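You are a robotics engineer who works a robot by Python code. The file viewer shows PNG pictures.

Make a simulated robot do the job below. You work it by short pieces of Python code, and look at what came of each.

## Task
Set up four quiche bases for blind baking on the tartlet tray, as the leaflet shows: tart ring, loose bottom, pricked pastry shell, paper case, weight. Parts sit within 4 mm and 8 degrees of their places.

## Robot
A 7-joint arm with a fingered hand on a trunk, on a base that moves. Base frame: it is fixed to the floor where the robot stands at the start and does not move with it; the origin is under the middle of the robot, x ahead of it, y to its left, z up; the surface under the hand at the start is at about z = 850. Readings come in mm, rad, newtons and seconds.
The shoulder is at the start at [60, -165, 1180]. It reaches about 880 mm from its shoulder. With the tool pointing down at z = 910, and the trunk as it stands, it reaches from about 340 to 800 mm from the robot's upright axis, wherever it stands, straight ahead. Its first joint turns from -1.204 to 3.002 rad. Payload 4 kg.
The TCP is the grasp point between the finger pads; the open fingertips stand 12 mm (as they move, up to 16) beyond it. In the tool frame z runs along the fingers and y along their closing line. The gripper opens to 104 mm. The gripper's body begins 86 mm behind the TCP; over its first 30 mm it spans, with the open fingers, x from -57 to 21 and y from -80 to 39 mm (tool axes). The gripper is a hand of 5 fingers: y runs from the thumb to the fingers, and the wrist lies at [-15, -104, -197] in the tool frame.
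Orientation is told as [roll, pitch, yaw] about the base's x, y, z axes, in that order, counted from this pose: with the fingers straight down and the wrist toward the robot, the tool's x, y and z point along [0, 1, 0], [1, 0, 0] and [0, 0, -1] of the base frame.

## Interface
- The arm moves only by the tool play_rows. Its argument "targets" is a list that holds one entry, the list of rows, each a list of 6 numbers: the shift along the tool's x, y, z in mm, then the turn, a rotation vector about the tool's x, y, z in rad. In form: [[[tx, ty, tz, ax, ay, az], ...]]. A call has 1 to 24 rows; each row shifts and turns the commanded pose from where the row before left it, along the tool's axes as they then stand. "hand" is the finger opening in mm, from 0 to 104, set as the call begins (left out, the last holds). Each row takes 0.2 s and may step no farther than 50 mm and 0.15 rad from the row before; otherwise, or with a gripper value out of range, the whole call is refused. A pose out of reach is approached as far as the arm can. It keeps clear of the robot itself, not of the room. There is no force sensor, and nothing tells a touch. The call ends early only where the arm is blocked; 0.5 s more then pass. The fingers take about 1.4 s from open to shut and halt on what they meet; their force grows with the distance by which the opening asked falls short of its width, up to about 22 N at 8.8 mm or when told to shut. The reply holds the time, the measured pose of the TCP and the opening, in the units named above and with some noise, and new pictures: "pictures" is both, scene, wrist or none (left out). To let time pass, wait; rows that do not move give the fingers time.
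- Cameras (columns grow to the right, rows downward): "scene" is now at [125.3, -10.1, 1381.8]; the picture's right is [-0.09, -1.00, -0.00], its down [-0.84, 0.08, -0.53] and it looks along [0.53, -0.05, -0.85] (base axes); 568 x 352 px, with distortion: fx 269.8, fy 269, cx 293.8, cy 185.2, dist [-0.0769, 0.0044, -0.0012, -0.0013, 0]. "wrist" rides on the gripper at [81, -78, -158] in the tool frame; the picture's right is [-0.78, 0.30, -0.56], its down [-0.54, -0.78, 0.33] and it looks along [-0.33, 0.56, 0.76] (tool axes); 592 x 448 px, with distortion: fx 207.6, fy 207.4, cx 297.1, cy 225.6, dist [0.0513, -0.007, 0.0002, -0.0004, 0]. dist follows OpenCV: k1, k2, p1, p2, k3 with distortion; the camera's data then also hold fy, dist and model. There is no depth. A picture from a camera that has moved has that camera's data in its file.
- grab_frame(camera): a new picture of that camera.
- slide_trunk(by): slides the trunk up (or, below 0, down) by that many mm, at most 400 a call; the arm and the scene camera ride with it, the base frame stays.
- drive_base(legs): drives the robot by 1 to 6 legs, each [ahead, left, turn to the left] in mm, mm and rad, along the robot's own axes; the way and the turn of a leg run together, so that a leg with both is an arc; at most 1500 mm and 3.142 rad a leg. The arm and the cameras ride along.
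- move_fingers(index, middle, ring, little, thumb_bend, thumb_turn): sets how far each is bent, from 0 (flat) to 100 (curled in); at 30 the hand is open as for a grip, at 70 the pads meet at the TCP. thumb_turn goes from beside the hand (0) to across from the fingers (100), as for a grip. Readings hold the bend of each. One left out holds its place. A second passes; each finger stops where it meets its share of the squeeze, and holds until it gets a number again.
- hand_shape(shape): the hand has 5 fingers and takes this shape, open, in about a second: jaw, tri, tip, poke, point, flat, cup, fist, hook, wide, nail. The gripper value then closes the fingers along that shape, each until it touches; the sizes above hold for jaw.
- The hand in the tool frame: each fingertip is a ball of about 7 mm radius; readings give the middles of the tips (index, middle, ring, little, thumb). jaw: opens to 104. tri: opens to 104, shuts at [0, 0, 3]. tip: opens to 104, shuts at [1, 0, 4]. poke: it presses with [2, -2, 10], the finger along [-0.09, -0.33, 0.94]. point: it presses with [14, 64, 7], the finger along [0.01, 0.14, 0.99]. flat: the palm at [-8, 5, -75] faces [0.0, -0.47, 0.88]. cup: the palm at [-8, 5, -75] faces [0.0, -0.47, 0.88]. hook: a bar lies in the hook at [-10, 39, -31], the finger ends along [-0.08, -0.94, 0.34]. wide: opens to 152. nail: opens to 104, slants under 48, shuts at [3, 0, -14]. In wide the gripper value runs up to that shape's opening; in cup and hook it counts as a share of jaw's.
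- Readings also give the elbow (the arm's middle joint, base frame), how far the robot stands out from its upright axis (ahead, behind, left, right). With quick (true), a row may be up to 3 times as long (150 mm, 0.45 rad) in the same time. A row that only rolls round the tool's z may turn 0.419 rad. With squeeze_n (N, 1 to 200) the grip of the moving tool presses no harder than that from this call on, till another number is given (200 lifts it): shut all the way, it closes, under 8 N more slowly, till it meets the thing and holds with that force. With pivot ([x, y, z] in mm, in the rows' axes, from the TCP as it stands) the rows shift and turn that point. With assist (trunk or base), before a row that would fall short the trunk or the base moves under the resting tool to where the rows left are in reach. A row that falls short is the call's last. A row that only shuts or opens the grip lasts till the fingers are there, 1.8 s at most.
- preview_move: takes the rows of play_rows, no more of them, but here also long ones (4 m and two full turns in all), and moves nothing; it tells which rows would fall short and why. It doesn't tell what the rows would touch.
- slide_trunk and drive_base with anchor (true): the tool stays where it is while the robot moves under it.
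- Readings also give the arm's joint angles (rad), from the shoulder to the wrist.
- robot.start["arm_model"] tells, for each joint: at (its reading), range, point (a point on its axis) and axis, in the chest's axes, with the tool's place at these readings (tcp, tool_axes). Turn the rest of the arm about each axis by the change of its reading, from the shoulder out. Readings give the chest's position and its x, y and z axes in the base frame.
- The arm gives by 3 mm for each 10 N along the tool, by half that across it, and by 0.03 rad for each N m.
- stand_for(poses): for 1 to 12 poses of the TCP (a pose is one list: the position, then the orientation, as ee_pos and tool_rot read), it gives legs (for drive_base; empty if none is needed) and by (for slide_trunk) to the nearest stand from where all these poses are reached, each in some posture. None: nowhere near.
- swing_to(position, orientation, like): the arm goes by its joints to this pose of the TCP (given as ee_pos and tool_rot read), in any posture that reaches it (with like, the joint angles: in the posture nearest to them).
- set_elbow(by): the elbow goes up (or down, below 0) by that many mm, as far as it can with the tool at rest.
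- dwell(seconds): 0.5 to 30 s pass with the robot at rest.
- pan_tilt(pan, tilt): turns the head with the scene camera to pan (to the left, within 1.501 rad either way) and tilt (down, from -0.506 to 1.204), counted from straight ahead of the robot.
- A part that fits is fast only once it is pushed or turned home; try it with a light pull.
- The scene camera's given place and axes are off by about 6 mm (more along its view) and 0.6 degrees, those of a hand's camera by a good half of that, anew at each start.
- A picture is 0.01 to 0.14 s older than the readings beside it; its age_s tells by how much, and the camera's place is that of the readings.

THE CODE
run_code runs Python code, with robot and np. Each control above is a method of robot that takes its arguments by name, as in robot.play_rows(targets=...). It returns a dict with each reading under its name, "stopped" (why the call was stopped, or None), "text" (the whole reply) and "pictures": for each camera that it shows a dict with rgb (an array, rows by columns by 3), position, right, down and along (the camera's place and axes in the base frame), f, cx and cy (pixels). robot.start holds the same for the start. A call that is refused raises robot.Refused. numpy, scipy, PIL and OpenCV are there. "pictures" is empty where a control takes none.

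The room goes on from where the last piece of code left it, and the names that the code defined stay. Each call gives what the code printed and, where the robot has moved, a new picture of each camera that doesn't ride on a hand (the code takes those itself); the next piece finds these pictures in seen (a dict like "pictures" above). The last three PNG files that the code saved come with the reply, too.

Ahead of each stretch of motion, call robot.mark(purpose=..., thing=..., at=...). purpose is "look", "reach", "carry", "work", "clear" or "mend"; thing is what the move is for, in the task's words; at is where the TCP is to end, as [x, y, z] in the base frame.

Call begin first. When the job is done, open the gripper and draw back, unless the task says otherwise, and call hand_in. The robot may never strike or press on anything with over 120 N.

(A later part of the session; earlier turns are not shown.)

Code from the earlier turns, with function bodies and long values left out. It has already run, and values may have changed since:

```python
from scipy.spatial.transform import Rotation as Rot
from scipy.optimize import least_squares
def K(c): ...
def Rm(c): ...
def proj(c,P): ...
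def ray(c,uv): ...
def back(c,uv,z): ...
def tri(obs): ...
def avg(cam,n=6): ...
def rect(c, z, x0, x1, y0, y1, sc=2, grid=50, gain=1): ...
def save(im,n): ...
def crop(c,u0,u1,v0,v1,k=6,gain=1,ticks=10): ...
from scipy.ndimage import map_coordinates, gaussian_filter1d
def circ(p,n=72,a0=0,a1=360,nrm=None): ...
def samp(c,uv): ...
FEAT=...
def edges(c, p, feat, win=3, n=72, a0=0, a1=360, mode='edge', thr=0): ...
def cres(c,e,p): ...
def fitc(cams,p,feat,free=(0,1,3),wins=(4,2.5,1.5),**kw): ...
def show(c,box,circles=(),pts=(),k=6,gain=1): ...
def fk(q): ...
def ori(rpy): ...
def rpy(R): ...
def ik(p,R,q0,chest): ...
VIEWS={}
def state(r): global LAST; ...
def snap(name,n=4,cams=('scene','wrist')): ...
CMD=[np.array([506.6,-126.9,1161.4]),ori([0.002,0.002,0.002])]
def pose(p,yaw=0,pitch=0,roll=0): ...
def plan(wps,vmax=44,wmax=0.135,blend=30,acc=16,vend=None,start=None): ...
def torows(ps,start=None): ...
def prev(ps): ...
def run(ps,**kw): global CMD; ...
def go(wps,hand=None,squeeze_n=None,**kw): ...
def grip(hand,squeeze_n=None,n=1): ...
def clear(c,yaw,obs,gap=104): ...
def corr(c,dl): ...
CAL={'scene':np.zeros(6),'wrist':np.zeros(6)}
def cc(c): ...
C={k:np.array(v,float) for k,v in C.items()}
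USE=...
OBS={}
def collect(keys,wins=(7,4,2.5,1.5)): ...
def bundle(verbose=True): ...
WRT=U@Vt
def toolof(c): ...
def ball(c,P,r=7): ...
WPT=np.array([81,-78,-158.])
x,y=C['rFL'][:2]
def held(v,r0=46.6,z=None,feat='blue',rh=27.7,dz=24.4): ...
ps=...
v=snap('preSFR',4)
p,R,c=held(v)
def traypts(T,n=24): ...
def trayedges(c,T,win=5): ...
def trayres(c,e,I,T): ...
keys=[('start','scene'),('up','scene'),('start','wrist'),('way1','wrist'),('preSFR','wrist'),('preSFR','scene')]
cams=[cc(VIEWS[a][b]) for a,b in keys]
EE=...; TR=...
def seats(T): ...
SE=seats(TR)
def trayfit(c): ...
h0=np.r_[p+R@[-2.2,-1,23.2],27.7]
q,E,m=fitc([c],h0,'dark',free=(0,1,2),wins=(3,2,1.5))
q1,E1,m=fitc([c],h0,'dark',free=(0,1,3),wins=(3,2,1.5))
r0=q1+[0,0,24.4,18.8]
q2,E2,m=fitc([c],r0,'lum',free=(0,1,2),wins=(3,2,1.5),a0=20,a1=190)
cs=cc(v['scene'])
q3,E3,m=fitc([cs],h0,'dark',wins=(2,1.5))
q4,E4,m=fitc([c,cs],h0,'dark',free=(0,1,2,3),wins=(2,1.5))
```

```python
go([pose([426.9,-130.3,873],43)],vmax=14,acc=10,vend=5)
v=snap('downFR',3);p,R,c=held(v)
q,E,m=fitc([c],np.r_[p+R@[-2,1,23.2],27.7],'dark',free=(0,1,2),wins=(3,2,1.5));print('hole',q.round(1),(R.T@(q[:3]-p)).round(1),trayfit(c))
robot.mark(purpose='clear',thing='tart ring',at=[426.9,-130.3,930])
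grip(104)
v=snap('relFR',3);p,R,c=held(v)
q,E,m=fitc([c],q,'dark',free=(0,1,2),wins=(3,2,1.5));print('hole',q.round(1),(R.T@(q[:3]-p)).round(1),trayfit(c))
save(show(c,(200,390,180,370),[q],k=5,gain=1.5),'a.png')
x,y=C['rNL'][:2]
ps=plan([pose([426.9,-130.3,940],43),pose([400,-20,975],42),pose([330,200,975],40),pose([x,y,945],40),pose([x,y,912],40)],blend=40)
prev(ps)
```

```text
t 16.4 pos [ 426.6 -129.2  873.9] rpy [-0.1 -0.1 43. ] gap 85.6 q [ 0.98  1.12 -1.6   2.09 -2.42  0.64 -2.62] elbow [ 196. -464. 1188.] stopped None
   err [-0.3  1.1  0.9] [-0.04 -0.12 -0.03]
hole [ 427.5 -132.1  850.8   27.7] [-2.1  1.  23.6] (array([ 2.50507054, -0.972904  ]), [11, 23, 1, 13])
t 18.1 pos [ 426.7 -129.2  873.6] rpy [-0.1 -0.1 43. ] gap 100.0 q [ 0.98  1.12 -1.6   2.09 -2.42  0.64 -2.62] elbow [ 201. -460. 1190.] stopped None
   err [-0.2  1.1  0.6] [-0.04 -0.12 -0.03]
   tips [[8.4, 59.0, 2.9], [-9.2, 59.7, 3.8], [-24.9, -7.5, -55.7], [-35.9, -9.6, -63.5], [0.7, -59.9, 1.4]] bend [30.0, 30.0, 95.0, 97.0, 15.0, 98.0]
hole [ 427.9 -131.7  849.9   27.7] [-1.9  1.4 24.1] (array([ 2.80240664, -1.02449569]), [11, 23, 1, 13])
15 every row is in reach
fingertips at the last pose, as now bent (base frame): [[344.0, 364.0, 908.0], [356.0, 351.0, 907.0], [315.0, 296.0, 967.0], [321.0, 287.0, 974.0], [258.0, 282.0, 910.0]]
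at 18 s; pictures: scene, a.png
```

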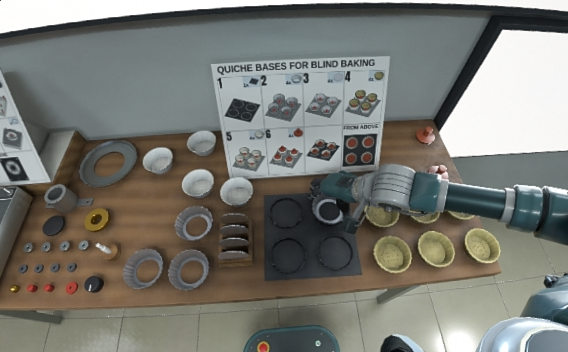

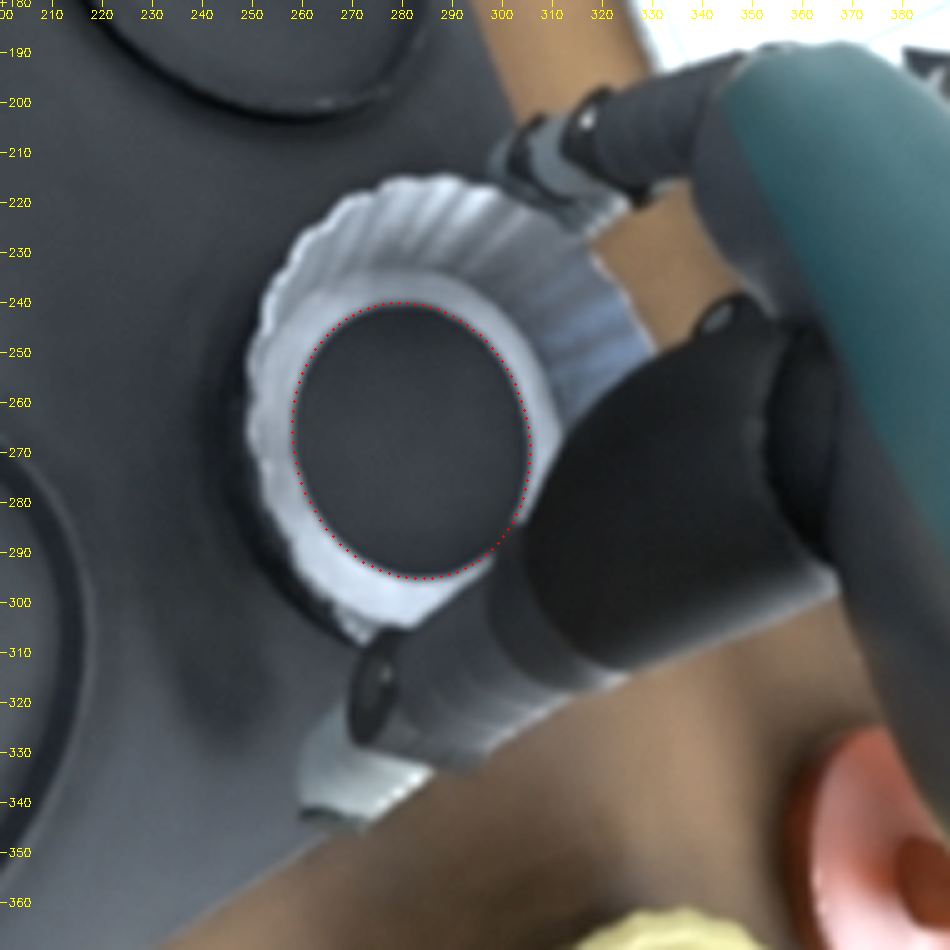

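```python
def ringcheck(name,guess,feat='wood',img='a.png'):
    v=snap(name,3);p,R,c=held(v)
    q,E,m=fitc([c],guess,feat,free=(0,1,2),wins=(5,3,1.5));off=R.T@(q[:3]-p)
    print('hole',q.round(1),m.round(2),'in tool',off.round(1))
    save(show(c,(200,390,180,370),[q],k=4,gain=1.5),img);return off
robot.mark(purpose='reach',thing='tart ring',at=[x,y,871])
ps=plan([pose([426.9,-130.3,945],43),pose([400,-20,978],42),pose([330,210,978],40),pose([x,y,950],40),pose([x,y,871],40)],blend=36,vend=6)
prev(ps);run(ps)
off=ringcheck('atNL',C['hNL'])
```

```text
19 every row is in reach
fingertips at the last pose, as now bent (base frame): [[345.0, 365.0, 867.0], [356.0, 351.0, 866.0], [316.0, 296.0, 926.0], [322.0, 287.0, 933.0], [258.0, 282.0, 869.0]]
t 23.1 pos [305.1 320.4 870.3] rpy [-0.1  0.  39.9] gap 100.0 q [ 0.85 -0.22 -1.71  1.59 -2.86  1.37 -1.95] elbow [ 303.  -71. 1064.] stopped None
   err [ 0.1  1.5 -0.7] [-0.04 -0.04 -0.06]
hole [305.2 318.2 844.1  27.7] 0.1 in tool [-2.5 -1.1 24.1]
at 23 s; pictures: scene, a.png
```

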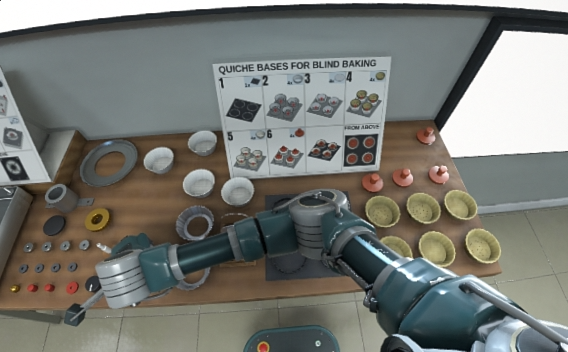

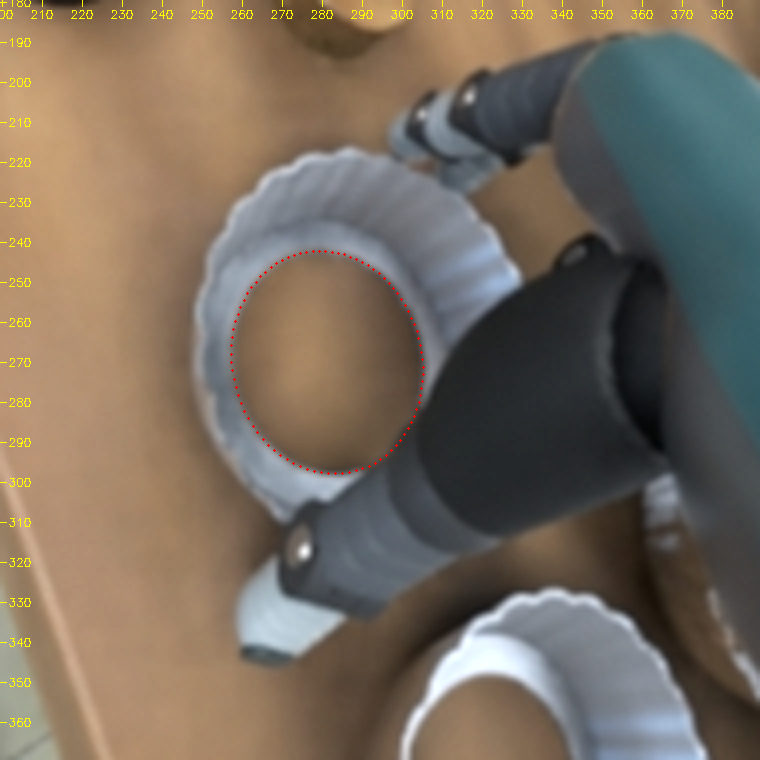

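```python
sx,sy=SE['NR']+[0.8,0.7]
ps=plan([pose([x,y,925],40),pose([x+5,y-80,990],40),pose([325,20,990],40),pose([sx,sy,950],40),pose([sx,sy,890],40)],blend=40,vend=9)
t=robot.preview_move(targets=[torows(ps)])['text'];print(t)
assert t.startswith('every row')
grip(0,squeeze_n=8)
off=ringcheck('gNL',C['hNL'])
robot.mark(purpose='carry',thing='tart ring',at=[sx,sy,873])
run(ps)
v=snap('preSNR',3);p,R,c=held(v)
q,E,m=fitc([c],np.r_[p+R@[-2,1,23.2],27.7],'dark',free=(0,1,2),wins=(3,2,1.5));print('hole',q.round(1),(R.T@(q[:3]-p)).round(1),trayfit(c),SE['NR'])
cs=cc(v['scene']);q3,E3,m=fitc([cs],q,'dark',wins=(2,1.5));print('scene hole',q3.round(1),m,trayfit(cs))
save(show(c,(100,420,130,400),[q],k=3,gain=1.5),'b.png')
```

```text
would fall short: row 10, 11, 12, 13 (row 10: joint 4 at its end (1 is at the shoulder); short by 34.0 mm and 0.0 rad; another posture of the arm reaches the last pose; with assist the robot looks for a place from which the rows are in reach)
fingertips at the last pose, as now bent (base frame): [[353.0, -81.0, 887.0], [365.0, -95.0, 886.0], [324.0, -149.0, 945.0], [330.0, -158.0, 952.0], [267.0, -164.0, 889.0]]
Traceback (most recent call last):
  File "code20", line 5, in <module>
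    assert t.startswith('every row')
           ~~~~~~~~~~~~^^^^^^^^^^^^^
AssertionError
at 23 s; pictures: scene
```

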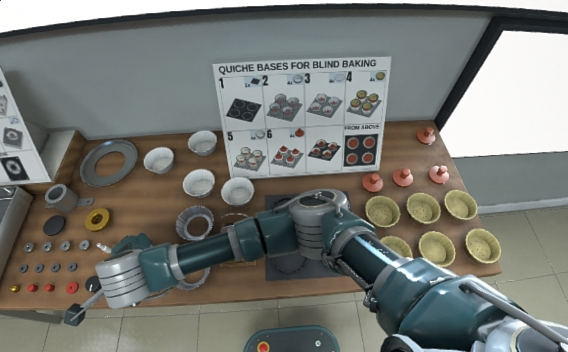

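```python
ps=plan([pose([x,y,925],40),pose([x+20,y-90,982],40),pose([350,50,982],42),pose([335,-50,925],44),pose([sx,sy,915],45),pose([sx,sy,888],45)],blend=30,vend=9)
t=robot.preview_move(targets=[torows(ps)])['text'];print(t)
print(np.array([p_[0] for p_ in ps]).round())
assert t.startswith('every row')
grip(0,squeeze_n=8)
off=ringcheck('gNL',C['hNL'])
robot.mark(purpose='carry',thing='tart ring',at=[sx,sy,873])
run(ps)
def overseat(name,k):
    v=snap(name,3);p,R,c=held(v)
    q,E,m=fitc([c],np.r_[p+R@[-2,1,23.2],27.7],'dark',free=(0,1,2),wins=(3,2,1.5));sh,n=trayfit(c)
    e1=q[:2]-SE[k]-sh;print('hole',q.round(1),(R.T@(q[:3]-p)).round(1),sh.round(1),n,'off wrist',e1.round(1))
    cs=cc(v['scene']);q3,E3,m=fitc([cs],q,'dark',wins=(2,1.5));e2=q3[:2]-SE[k];print('scene hole',q3.round(1),m.round(2),'off scene',e2.round(1))
    save(show(c,(100,420,130,400),[q],k=3,gain=1.5),'b.png');return e1,e2
overseat('preSNR','NR')
```

```text
every row is in reach
fingertips at the last pose, as now bent (base frame): [[349.0, -78.0, 885.0], [362.0, -91.0, 884.0], [326.0, -149.0, 943.0], [333.0, -157.0, 950.0], [270.0, -168.0, 887.0]]
[[ 305.  319.  886.]
 [ 305.  317.  917.]
 [ 312.  288.  945.]
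 [ 320.  253.  967.]
 [ 327.  215.  982.]
 [ 333.  173.  982.]
 [ 339.  131.  982.]
 [ 345.   89.  982.]
 [ 349.   47.  979.]
 [ 344.   10.  959.]
 [ 339.  -26.  939.]
 [ 331.  -64.  923.]
 [ 322.  -98.  919.]
 [ 316. -122.  912.]
 [ 315. -127.  897.]
 [ 315. -127.  888.]]
t 24.0 pos [304.9 320.4 870.1] rpy [-0.1  0.  39.9] gap 92.8 q [ 0.85 -0.22 -1.71  1.59 -2.87  1.37 -1.95] elbow [ 303.  -71. 1064.] stopped None
   err [-0.1  1.5 -0.9] [-0.04 -0.04 -0.06]
   tips [[9.4, 55.7, 5.0], [-8.7, 50.2, 3.6], [-25.4, -6.4, -55.2], [-36.1, -7.9, -62.2], [0.8, -56.2, 3.7]] bend [32.0, 38.0, 95.0, 96.0, 32.0, 97.0]
hole [307.6 319.9 844.   27.7] 0.1 in tool [-2.8  2.  24. ]
t 28.4 pos [ 316.  -127.2  889.1] rpy [-0.1 -0.2 44.6] gap 0.2 q [ 0.82  1.29 -1.62  2.41 -2.76  0.7  -2.4 ] elbow [ 143. -487. 1203.] stopped None
   err [ 1.4 -0.1  1.1] [ 0.12 -0.2  -0.37]
hole [ 315.9 -125.6  869.9   27.7] [-1.6  0.7 19.1] [3.  0.9] [9, 24, 24, 13] off wrist [-0.9  1.3]
scene hole [ 315.  -123.6  869.9   28.3] 0.35 off scene [1.2 4.1]
at 28 s; pictures: scene, a.png, b.png
```

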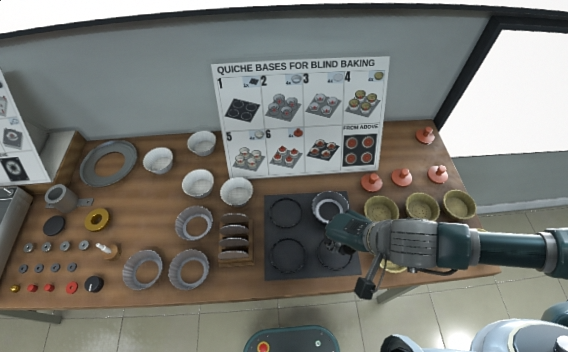

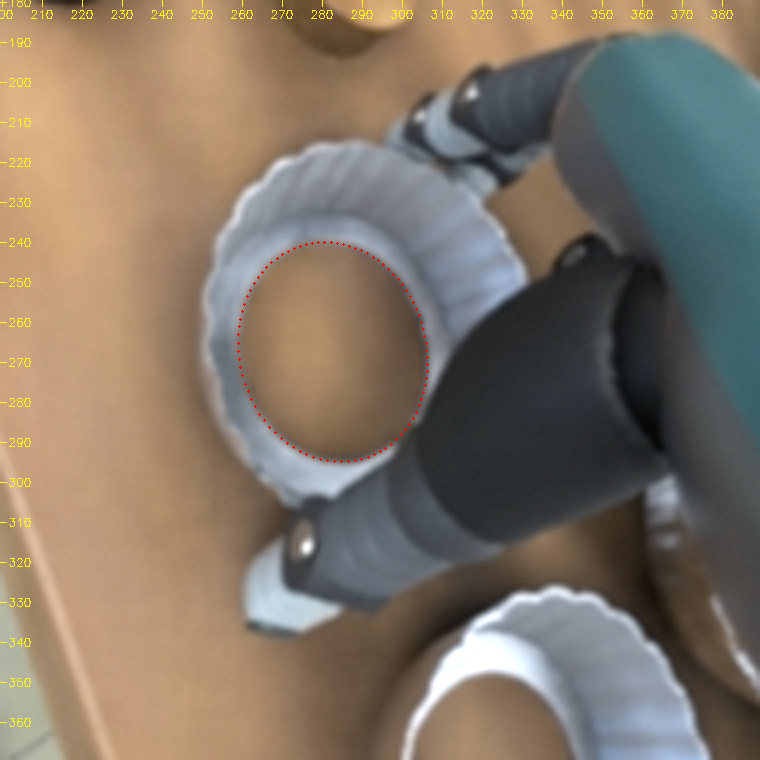

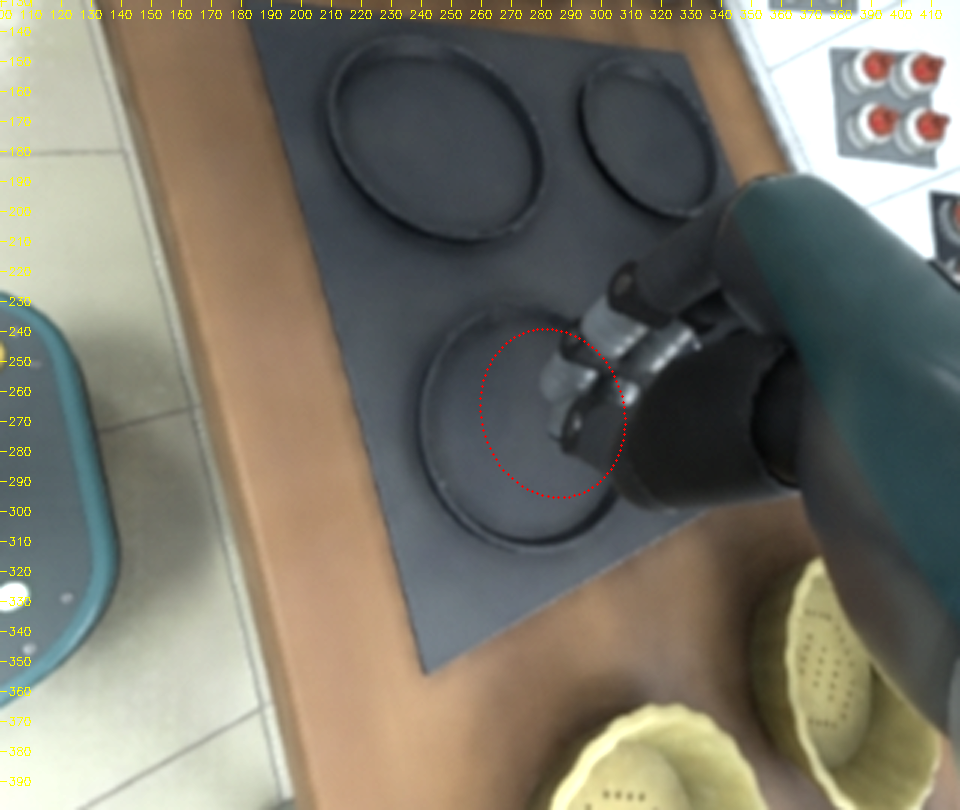

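```python
v=snap('mend1',6);cs=cc(v['scene'])
res=[]
for k in ['NL','NR','FR']:
    q,E,m=fitc([cs],C['h'+k],'wood',wins=(4,2.5,1.5));q0,_,_=fitc([cc(VIEWS['up']['scene'])],C['h'+k],'wood',wins=(2.5,1.5));print(k,q.round(1),q0.round(1),m.round(2));res.append(q)
    q,E,m=fitc([cs],C['r'+k],'blue',wins=(4,2.5,1.5));print(k,q.round(1),m.round(2));res.append(q)
q,E,m=fitc([cs],[*SE['FR'],849.9,27.7],'dark',wins=(2,1.5));print('seated',q.round(1),SE['FR']);res.append(q)
save(show(cs,(100,380,170,310),res,k=5),'a.png')
```

```text
NL [302.3 320.4 847.2  27.4] [305.1 319.2 847.2  27.5] 0.1
NL [302.3 320.3 871.6  46.6] 0.11
NR [296.2 211.8 847.2  27.5] [296.1 211.7 847.2  27.5] 0.1
NR [296.3 212.  871.6  46.5] 0.11
FR [411.7 211.3 847.2  27.4] [411.7 211.3 847.2  27.4] 0.1
FR [411.8 211.3 871.6  46.9] 0.1
seated [ 425.  -130.9  849.9   27.5] [ 426.51318388 -130.9828836 ]
at 28 s; pictures: a.png
```

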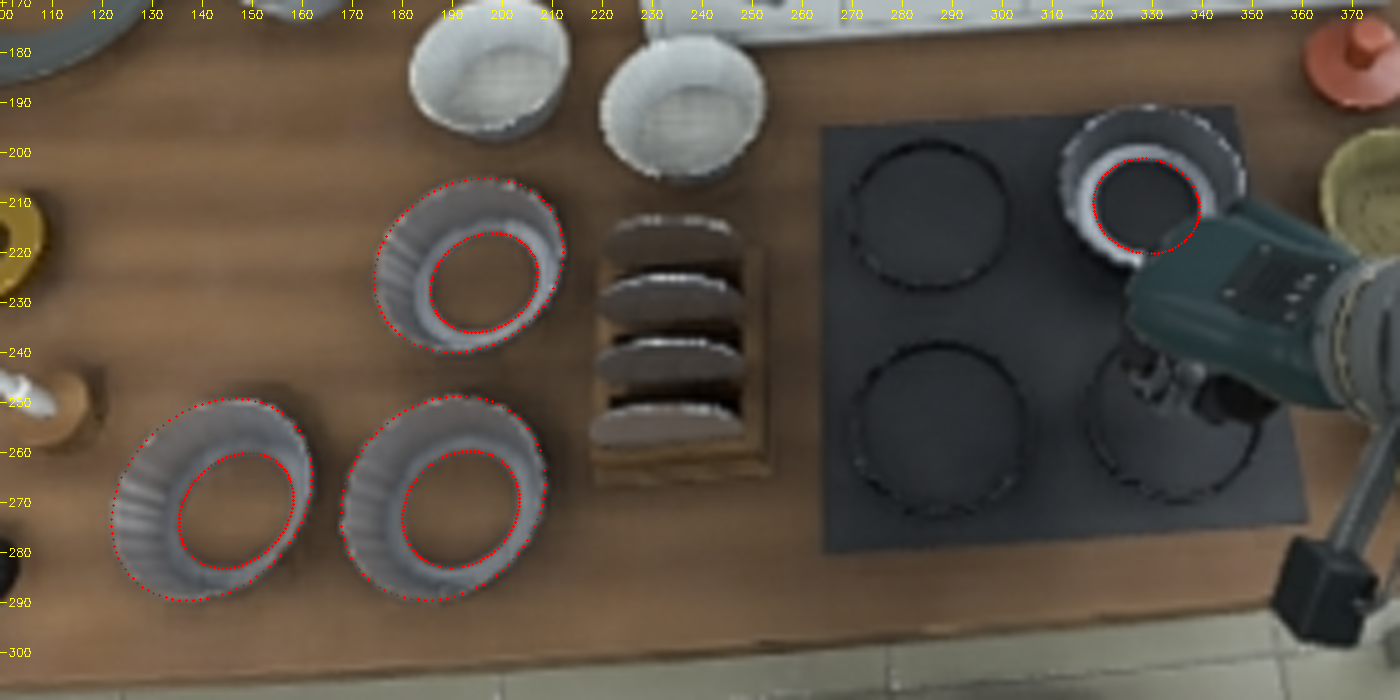

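```python
EEP={'start':((506.4,-127.7,1162.3),(.11,.11,.11)),'up':((506.65,-126.5,1161.3),(.1,.15,.1)),'way1':((453.1,71.6,1039.3),(-.3,-.2,15.9)),'preFL':((434.6,314.6,943.9),(0,-.1,31.7)),'atFL':((426.9,313.85,870.2),(0,-.1,31.7)),'gFL':((426.9,313.85,870.2),(0,-.1,31.7)),
'preSFR':((427.9,-131.2,904.7),(-.1,-.1,43)),'downFR':((426.65,-129.2,873.8),(-.1,-.1,43)),'relFR':((426.65,-129.2,873.7),(-.1,-.1,43)),'atNL':((305,320.4,870.2),(-.1,0,39.9)),'gNL':((305,320.4,870.2),(-.1,0,39.9)),'preSNR':((316,-127.2,889.1),(-.1,-.2,44.6))}
for n,(pp,rr) in EEP.items():
    p,R=toolof(VIEWS[n]['wrist']);Re=ori(np.radians(rr));cp=VIEWS[n]['wrist']['position']
    print(n,(p-pp).round(1),(np.degrees(rpy(R))-rr).round(2),'cam in tool',(Re.T@(cp-pp)).round(1))
```

```text
start [-1.2  1.5 -0. ] [0. 0. 0.] cam in tool [  82.5  -79.1 -158. ]
up [-1.2 -0.   0.8] [ 0.06  0.02 -0.01] cam in tool [  80.8  -79.1 -159. ]
way1 [-2.3  0.2  0.9] [ 0.09  0.18 -0.02] cam in tool [  81.6  -79.6 -159.3]
preFL [-0.7  2.5 -0.2] [0.14 0.14 0.18] cam in tool [  82.8  -77.1 -158.1]
atFL [ 0.7 -0.8  0.6] [0.02 0.17 0.09] cam in tool [  79.7  -77.5 -158.8]
gFL [ 0.7 -0.6  0.2] [0.03 0.15 0.09] cam in tool [  79.9  -77.4 -158.4]
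preSFR [-1.5  0.5 -0.3] [ 0.15 -0.    0.04] cam in tool [  81.9  -78.8 -157.9]
downFR [-1.3 -2.1  0.5] [0.1  0.07 0.11] cam in tool [  79.9  -80.3 -158.8]
relFR [-1.1 -2.   0.3] [0.11 0.08 0.09] cam in tool [  79.9  -80.1 -158.6]
atNL [-0.5  0.4 -2. ] [0.1  0.06 0.16] cam in tool [  81.1  -78.2 -156.2]
gNL [-0.7  0.3 -2.2] [0.09 0.08 0.16] cam in tool [  81.3  -78.3 -156. ]
preSNR [-1.7  2.2 -0.2] [0.11 0.01 0.27] cam in tool [  83.1  -78.  -158. ]
at 28 s; pictures: none, as the robot has not moved
```

```python
def fuse(c,pp,Re):
    p,R=toolof(c);p2=(p+np.array(pp))/2;R2=R@Rot.from_rotvec(Rot.from_matrix(R.T@Re).as_rotvec()*.3).as_matrix()
    o=dict(c);o['position']=p2+R2@WPT;o['right'],o['down'],o['along']=WRT@R2.T;return o
for n,(pp,rr) in EEP.items():
    VIEWS[n]['wrist']=fuse(VIEWS[n]['wrist'],pp,ori(np.radians(rr)))
_snap=snap
def snap(name,n=4,cams=('scene','wrist')):
    v=_snap(name,n,cams)
    if 'wrist' in v: v['wrist']=fuse(v['wrist'],LAST['ee_pos'],ori(LAST['tool_rot']))
    v['r']={k:x for k,x in LAST.items() if k!='pictures'}
    return v
USE[('atNL','wrist')]=['hNL','hNR'];USE[('preSFR','wrist')]=['pFL'];USE[('preSNR','wrist')]=['pFL','pNL'];USE[('downFR','wrist')]=['pFL']
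collect([('atNL','wrist'),('preSFR','wrist'),('preSNR','wrist'),('downFR','wrist')],wins=(5,3,1.5))
for k in [k for k in OBS if k[1][0]=='s']: del OBS[k]
TOBS={}
for k in [('start','scene'),('up','scene'),('start','wrist'),('way1','wrist'),('preSFR','wrist'),('preSNR','wrist'),('downFR','wrist')]:
    TOBS[k]=trayedges(cc(VIEWS[k[0]][k[1]]),TR,5)
def bundle():
    global TR
    keys=sorted({k for k,n in OBS}|set(TOBS)); names=sorted({n for k,n in OBS}); cls=sorted({n[0] for n in names})
    grp=lambda n: 'r'+n[1:] if n[0]=='h' else n
    gs=sorted({grp(n) for n in names})
    def unpack(x):
        i=12;cal={'scene':x[:6],'wrist':x[6:12]}
        vp={k:x[i+6*j:i+6*j+6] for j,k in enumerate(keys)};i+=6*len(keys)
        xy={g:x[i+2*j:i+2*j+2] for j,g in enumerate(gs)};i+=2*len(gs)
        zr={c:x[i+3*j:i+3*j+3] for j,c in enumerate(cls)}
        return cal,vp,xy,zr,x[-5:]
    x0=np.r_[CAL['scene'],CAL['wrist'],np.zeros(6*len(keys)),np.concatenate([C[g][:2] for g in gs]),np.concatenate([[*C[[n for n in names if n[0]==c][0]][2:],0] for c in cls]),TR]
    rob=lambda rs:np.sign(rs)*np.sqrt(np.log1p((rs/.5)**2))*.5
    def f(x):
        cal,vp,xy,zr,T=unpack(x);out=[cal['scene']/np.r_[4,4,6,.4,.4,.4],cal['wrist']/np.r_[2.5,2.5,3.5,.25,.25,.25]]
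        cams={k:corr(VIEWS[k[0]][k[1]],cal[k[1]]+vp[k]) for k in keys}
        for k in keys: out.append(vp[k]/np.r_[.7,.7,.7,.08,.08,.08])
        for c in cls: out.append([zr[c][2]/.7])
        for (k,n),e in OBS.items():
            z,r,b=zr[n[0]]
            out.append(rob(cres(cams[k],e,[*xy[grp(n)],z,r+(b if k[1]=='scene' else 0)]))/(.25*np.sqrt(72/6)))
        for k,(e,I) in TOBS.items(): out.append(rob(trayres(cams[k],e,I,T))/(.25*np.sqrt(8)))
        return np.concatenate(out)
    r=least_squares(f,x0,x_scale='jac',max_nfev=25);cal,vp,xy,zr,TR=unpack(r.x)
    sd=np.sqrt(np.diag(np.linalg.inv(r.jac.T@r.jac)));sc,sv,sxy,szr,sT=unpack(sd)
    CAL.update(cal)
    for n in names:C[n]=np.r_[xy[grp(n)],zr[n[0]][:2]]
    print('cost',r.cost,'tray',TR.round(3))
    for k in cal:print(k,cal[k].round(2),'+-',sc[k].round(2))
    for k in keys:print(k,vp[k].round(2))
    for g in gs:print(g,xy[g].round(1),sxy[g].round(1))
    for c in cls:print(c,zr[c].round(1),szr[c].round(1))
np.set_printoptions(suppress=True,linewidth=200)
bundle()
```

```text
('atNL', 'wrist') hNL [-0.8 -0.7  0.  -0.3] 71 0.1
('atNL', 'wrist') hNR [-0.7 -0.7  0.  -0.2] 70 0.15
('preSFR', 'wrist') pFL [ 3.1 -0.   0.  -0.2] 44 0.2
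('preSNR', 'wrist') pFL [ 6.3 -0.5  0.   0.4] 61 0.25
('preSNR', 'wrist') pNL [ 4.7 -0.8  0.  -0. ] 39 0.29
('downFR', 'wrist') pFL [ 3.4 -0.4  0.  -0. ] 39 0.2
cost 157.74335184410936 tray [373.05  -70.646  -0.022 848.274 112.945]
scene [ 1.99 -1.53  2.6  -0.53 -0.25 -0.58] +- [1.46 1.77 2.51 0.1  0.09 0.09]
wrist [-0.65  0.29 -1.4   0.23 -0.48 -0.25] +- [1.66 1.37 2.23 0.07 0.06 0.07]
('atFL', 'wrist') [-0.18 -0.18 -0.11  0.03  0.06  0.01]
('atNL', 'wrist') [ 0.67 -0.43 -0.    0.04  0.05 -0.02]
('downFR', 'wrist') [-0.06  0.03  0.07 -0.   -0.01 -0.01]
('preFL', 'wrist') [ 0.08  0.21  0.49 -0.01  0.04  0.01]
('preSFR', 'wrist') [ 0.07 -0.05  0.04  0.01 -0.02 -0.04]
('preSNR', 'wrist') [-0.62  0.31 -0.33 -0.05 -0.04  0.05]
('start', 'scene') [-0.1  -0.01 -0.05 -0.01 -0.   -0.02]
('start', 'wrist') [-0.16 -0.   -0.3   0.02 -0.08  0.02]
('up', 'scene') [ 0.16 -0.04  0.09 -0.01 -0.01 -0.01]
('way1', 'wrist') [ 0.15  0.14  0.09 -0.01 -0.05 -0.04]
c0 [490.9 108.4] [1.2 1.2]
c1 [525.8 213.3] [1.3 1.2]
c2 [615.1 338.8] [1.4 1.3]
c3 [669.4 218.2] [1.4 1.3]
pFL [ 405.4 -256.5] [1.1 1.2]
pFM [ 405.3 -366.4] [1.2 1.3]
pFR [ 405.4 -471.1] [1.2 1.4]
pNL [ 293.4 -255.7] [1.2 1.2]
pNR [ 290.7 -484.4] [1.3 1.4]
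rFL [426.2 313.6] [1.3 1.2]
rFR [411.2 213.5] [1.2 1.2]
rNL [304.3 320.7] [1.3 1.2]
rNR [296.  213.4] [1.2 1.2]
c [877.1  42.7  -0. ] [2.7 0.1 0.1]
h [847.1  27.6  -0.2] [2.6 0.1 0.1]
p [872.5  44.5  -0.1] [2.7 0.1 0.1]
r [871.5  46.4   0.2] [2.6 0.1 0.1]
at 28 s; pictures: none, as the robot has not moved
```

```python
SE=seats(TR);print(SE)
cs=cc(VIEWS['mend1']['scene']);q,E,m=fitc([cs],C['hNL'],'wood',wins=(4,2.5,1.5));C['hNL'][:2]=q[:2];C['rNL'][:2]=q[:2];print(q.round(1))
x,y=q[:2]+[-0.3,-1.0]
ZR=866
robot.mark(purpose='mend',thing='tart ring',at=[x,y,ZR])
ps=plan([pose([320,-115,920],44),pose([338,-40,930],43),pose([350,50,972],42),pose([325,220,972],40),pose([x,y,945],38),pose([x,y,ZR],38)],blend=34,vend=6)
t=robot.preview_move(targets=[torows(ps)])['text'];print(t);assert t.startswith('every row')
run(ps,hand=104)
off=ringcheck('atNL2',C['hNL'])
r=grip(0,squeeze_n=8)
off=ringcheck('gNL2',C['hNL'],img='b.png')
```

```text
{'FL': array([430.66502928, -15.48779732]), 'FR': array([ 428.20877014, -128.26105121]), 'NL': array([317.89177539, -13.03153819]), 'NR': array([ 315.43551626, -125.80479207])}
[301.7 322.2 847.1  27.4]
every row is in reach
fingertips at the last pose, as now bent (base frame): [[300.0, 331.0, 861.0], [308.0, 317.0, 863.0], [311.0, 298.0, 923.0], [317.0, 289.0, 930.0], [297.0, 320.0, 863.0]]
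t 33.0 pos [301.6 321.8 866.4] rpy [-0.3  0.1 38.2] gap 96.6 q [ 0.86 -0.24 -1.73  1.58 -2.86  1.38 -1.9 ] elbow [ 306.  -62. 1066.] stopped None
   err [0.2 0.6 0.4] [-0.34 -0.12  0.16]
hole [301.6 321.7 847.1  27.6] 0.1 in tool [-0.6 -0.1 19.4]
t 35.6 pos [301.4 321.7 866.1] rpy [-0.2  0.1 38.2] gap 83.2 q [ 0.86 -0.24 -1.74  1.58 -2.86  1.38 -1.9 ] elbow [ 305.  -64. 1064.] stopped None
   err [-0.   0.5  0.1] [-0.25 -0.05  0.16]
   tips [[8.7, 50.2, 4.4], [-9.2, 46.7, 2.9], [-25.2, -6.7, -56.3], [-35.7, -8.6, -62.0], [-0.6, -52.6, 2.0]] bend [36.0, 39.0, 95.0, 96.0, 38.0, 98.0]
hole [303.2 322.4 847.   27.6] 0.1 in tool [-1.1  1.8 19.3]
at 36 s; pictures: scene, a.png, b.png
```

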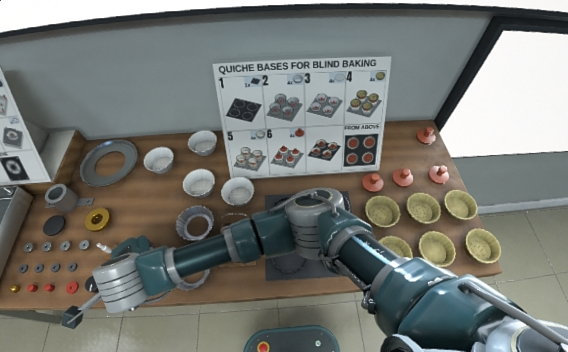

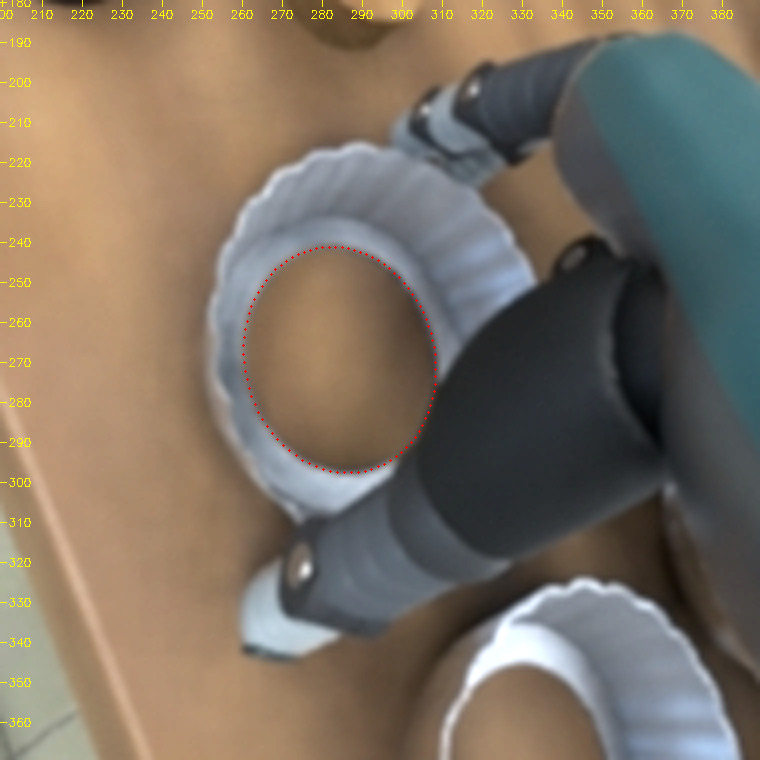

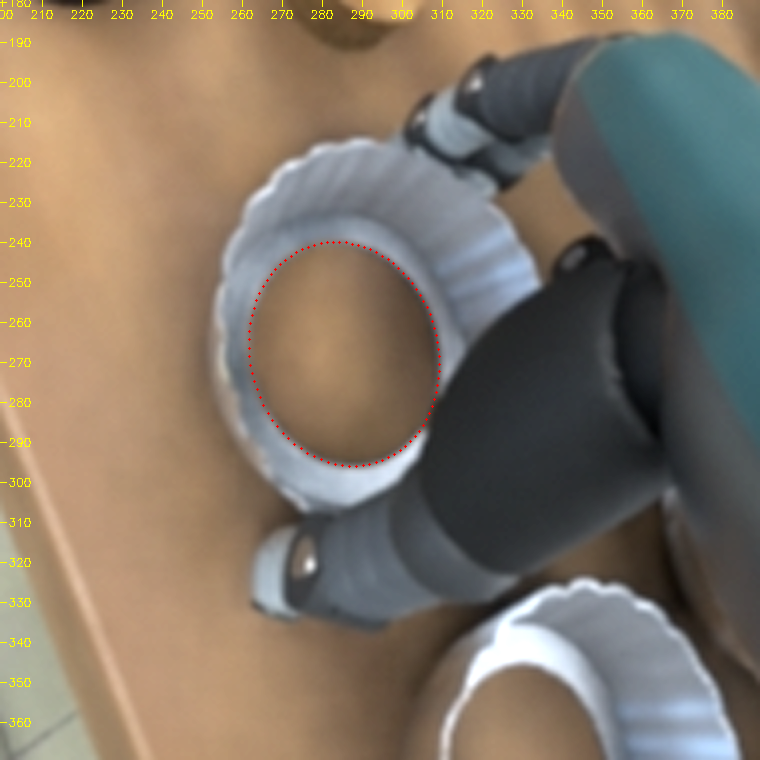

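```python
def over(k,off,yaw):
    R=ori([0,0,np.radians(yaw)]);return SE[k]-(R@np.r_[off[:2],0])[:2]
def overseat(name,k,off):
    v=snap(name,3);p,R,c=held(v)
    q,E,m=fitc([c],np.r_[p+R@off,27.6],'dark',free=(0,1,2),wins=(3,2,1.5));sh,n=trayfit(c)
    e1=q[:2]-SE[k]-sh;print('hole',q.round(1),m.round(2),(R.T@(q[:3]-p)).round(1),sh.round(1),n,'off wrist',e1.round(1))
    cs=cc(v['scene']);q3,E3,m=fitc([cs],q,'dark',wins=(2,1.5));e2=q3[:2]-SE[k];print('scene hole',q3.round(1),m.round(2),'off scene',e2.round(1))
    save(show(c,(100,420,130,400),[q],k=3,gain=1.5),'b.png');return e1,e2
sx,sy=over('NR',off,45)
ps=plan([pose([x,y,925],38),pose([x+20,y-90,978],40),pose([350,50,978],42),pose([335,-50,922],44),pose([sx,sy,912],45),pose([sx,sy,882],45)],blend=30,vend=9)
t=robot.preview_move(targets=[torows(ps)])['text'];print(t);assert t.startswith('every row')
robot.mark(purpose='carry',thing='tart ring',at=[sx,sy,868])
run(ps)
e1,e2=overseat('preSNR2','NR',off)
```

```text
every row is in reach
fingertips at the last pose, as now bent (base frame): [[342.0, -83.0, 878.0], [352.0, -99.0, 878.0], [325.0, -148.0, 938.0], [332.0, -156.0, 944.0], [275.0, -163.0, 880.0]]
t 39.8 pos [ 310.9 -126.1  883.3] rpy [ 0.  -0.1 45. ] gap 80.0 q [ 0.87  1.29 -1.69  2.41 -2.8   0.69 -2.38] elbow [ 142. -486. 1204.] stopped None
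   err [-2.5  0.2  1.3] [ 0.08 -0.08 -0.02]
hole [ 313.2 -125.3  863.3   27.6] 0.11 [-1.8  2.6 19.7] [-0.4 -0.5] [9, 24, 24, 4] off wrist [-1.8  1. ]
scene hole [ 313.4 -125.1  863.3   27.6] 0.13 off scene [-2.   0.7]
at 40 s; pictures: scene, b.png
```

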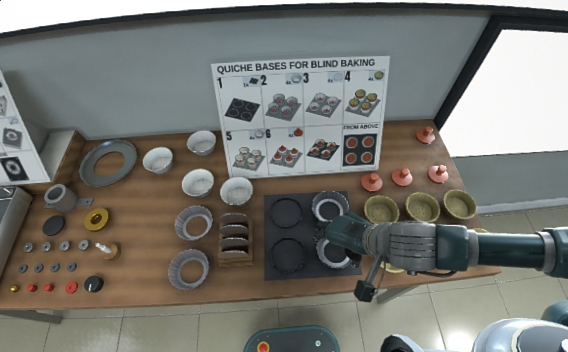

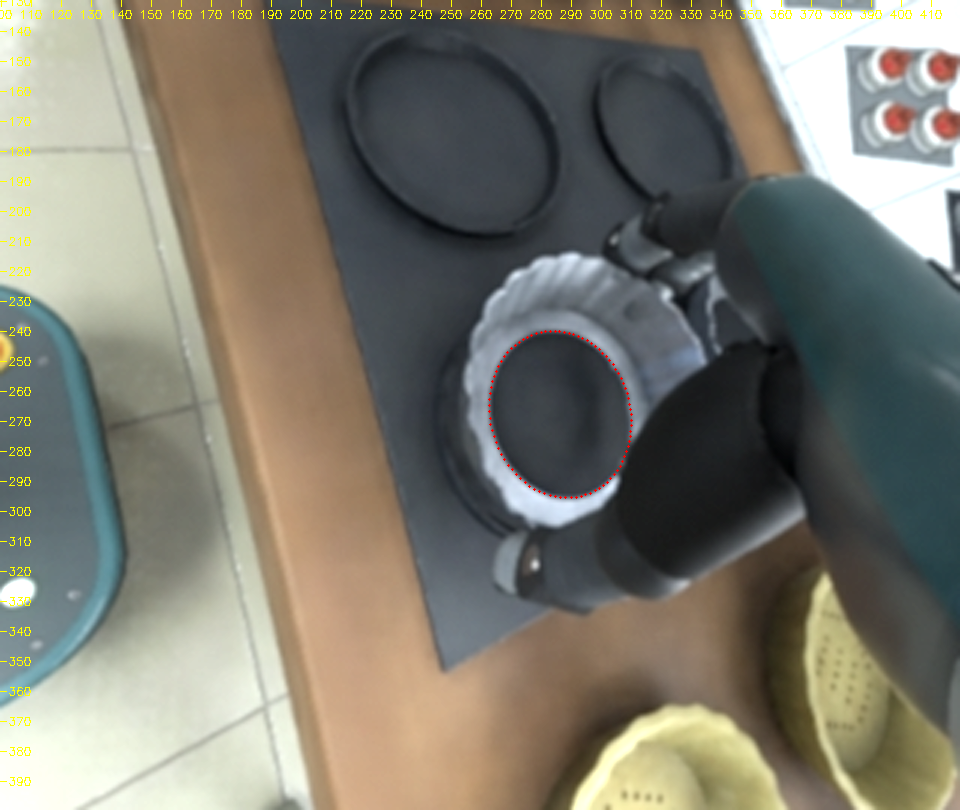

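```python
def setdown(e,z,yaw):
    p=CMD[0].copy();p[:2]-=e;p[2]=z
    m=p.copy();m[2]=min(CMD[0][2],z+8)
    go([pose(m,yaw),pose(p,yaw)],vmax=14,acc=10,vend=4,blend=0)
    return p
p_=setdown((e1+e2)/2,868.3,45)
robot.mark(purpose='clear',thing='tart ring',at=[p_[0],p_[1],915])
grip(104,squeeze_n=200)
overseat('relNR','NR',[-1.8,2.6,19.3])
x,y=C['rFR'][:2]+[-0.3,-0.7]
ps=plan([pose([p_[0],p_[1],920],45),pose([350,-40,935],42),pose([390,50,972],38),pose([x,y-30,972],32),pose([x,y,945],30),pose([x,y,ZR],30)],blend=30,vend=6)
t=robot.preview_move(targets=[torows(ps)])['text'];print(t);assert t.startswith('every row')
robot.mark(purpose='reach',thing='tart ring',at=[x,y,ZR])
run(ps)
off=ringcheck('atFR',C['hFR'])
```

```text
t 40.6 pos [ 314.5 -125.5  869. ] rpy [ 0.  -0.2 45. ] gap 79.7 q [ 0.84  1.26 -1.7   2.36 -2.83  0.67 -2.36] elbow [ 150. -481. 1197.] stopped None
   err [-0.8  1.7  0.7] [ 0.12 -0.12  0.03]
t 45.8 pos [ 314.7 -125.6  868.5] rpy [ 0.  -0.1 45.1] gap 96.7 q [ 0.84  1.26 -1.7   2.36 -2.83  0.67 -2.36] elbow [ 150. -481. 1197.] stopped None
   err [-0.6  1.6  0.2] [ 0.04 -0.04  0.09]
   tips [[7.9, 57.3, 2.9], [-9.1, 58.8, 3.1], [-25.3, -7.4, -54.8], [-36.9, -7.4, -62.1], [0.5, -59.7, 0.0]] bend [30.0, 30.0, 95.0, 96.0, 34.0, 97.0]
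hole [ 315.3 -127.6  850.3   27.6] 0.1 [-2.2 -0.4 18.3] [-0.6 -0.2] [9, 24, 24, 3] off wrist [ 0.5 -1.6]
scene hole [ 317.5 -129.   850.3   29.4] 0.23 off scene [ 2.1 -3.2]
every row is in reach
fingertips at the last pose, as now bent (base frame): [[457.0, 249.0, 863.0], [466.0, 235.0, 862.0], [417.0, 188.0, 921.0], [422.0, 177.0, 928.0], [358.0, 184.0, 865.0]]
t 51.1 pos [411.7 213.2 865.9] rpy [ 0.   0.1 29.8] gap 96.7 q [ 0.98  0.07 -1.66  1.7  -2.78  1.29 -1.89] elbow [ 342. -170. 1089.] stopped None
   err [ 0.8  0.4 -0.1] [-0.06  0.1  -0.21]
hole [411.  213.2 847.3  27.6] 0.1 in tool [-0.4 -0.6 19. ]
at 52 s; pictures: scene, b.png, a.png
```

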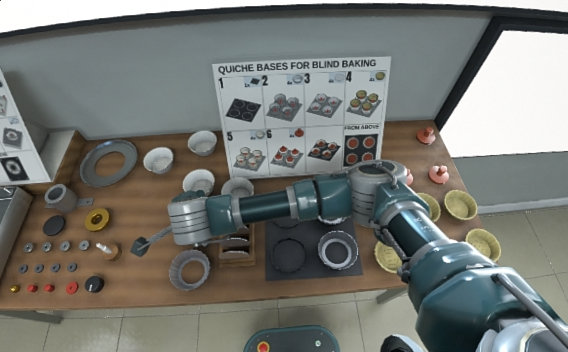

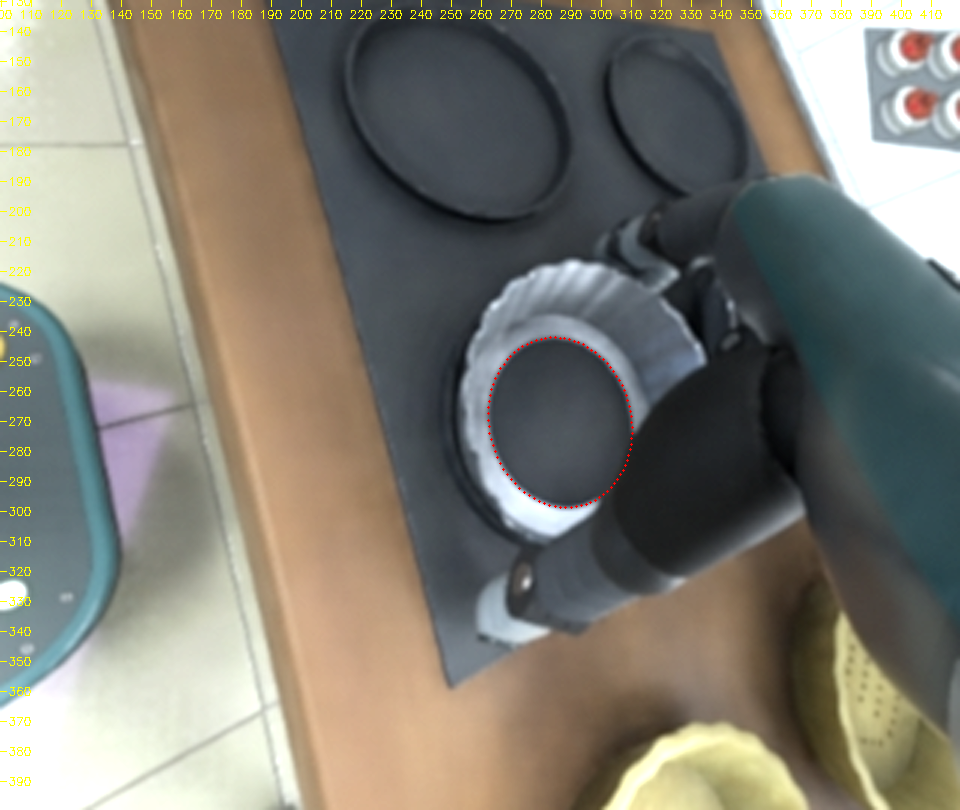

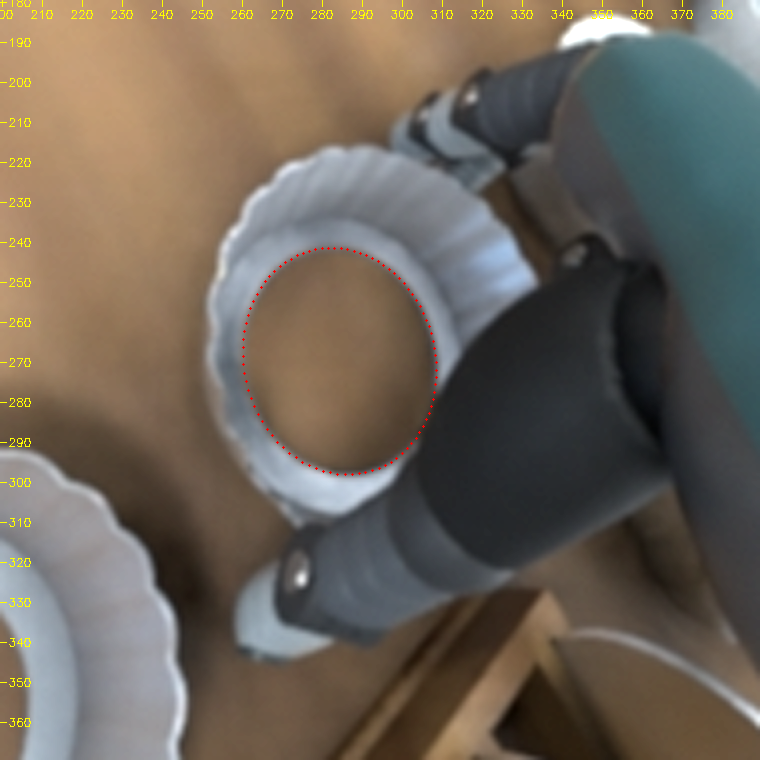

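```python
r=grip(0,squeeze_n=8)
off=ringcheck('gFR',C['hFR'])
assert 76<r['finger_gap']<88,'grip'
sx,sy=over('FL',off+[-.4,.5,0],42)
ps=plan([pose([x,y,945],30),pose([x+3,y-50,978],32),pose([sx-5,sy+55,978],40),pose([sx,sy,940],42),pose([sx,sy,882],42)],blend=30,vend=9)
t=robot.preview_move(targets=[torows(ps)])['text'];print(t);assert t.startswith('every row')
robot.mark(purpose='carry',thing='tart ring',at=[sx,sy,868])
run(ps)
e1,e2=overseat('preSFL','FL',off)
```

```text
t 55.1 pos [411.5 213.  866.2] rpy [ 0.   0.1 29.8] gap 86.4 q [ 0.98  0.07 -1.66  1.7  -2.78  1.29 -1.89] elbow [ 342. -170. 1089.] stopped None
   err [0.6 0.2 0.2] [-0.06  0.1  -0.21]
   tips [[8.9, 53.2, 4.4], [-9.1, 48.2, 4.4], [-25.3, -7.4, -54.8], [-36.9, -7.4, -62.1], [-0.3, -53.1, 2.5]] bend [35.0, 39.0, 95.0, 96.0, 37.0, 98.0]
hole [413.2 214.2 847.6  27.6] 0.1 in tool [-0.6  1.9 18.9]
every row is in reach
fingertips at the last pose, as now bent (base frame): [[461.0, 26.0, 878.0], [469.0, 10.0, 878.0], [439.0, -39.0, 937.0], [446.0, -48.0, 945.0], [388.0, -51.0, 879.0]]
t 58.0 pos [426.9 -15.5 882.1] rpy [ 0.  -0.3 42. ] gap 83.3 q [ 0.99  0.81 -1.58  2.1  -2.6   0.91 -2.34] elbow [ 265. -397. 1141.] stopped None
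   err [-1.3  0.9  0.1] [ 0.23 -0.26 -0.  ]
hole [427.8 -15.3 864.6  27.6] 0.2 [-1.6  1.5 18.1] [-0.1  0.4] [4, 24, 8, 0] off wrist [-2.8 -0.2]
scene hole [428.3 -15.5 864.6  27.3] 0.16 off scene [-2.4  0. ]
at 58 s; pictures: scene, a.png, b.png
```

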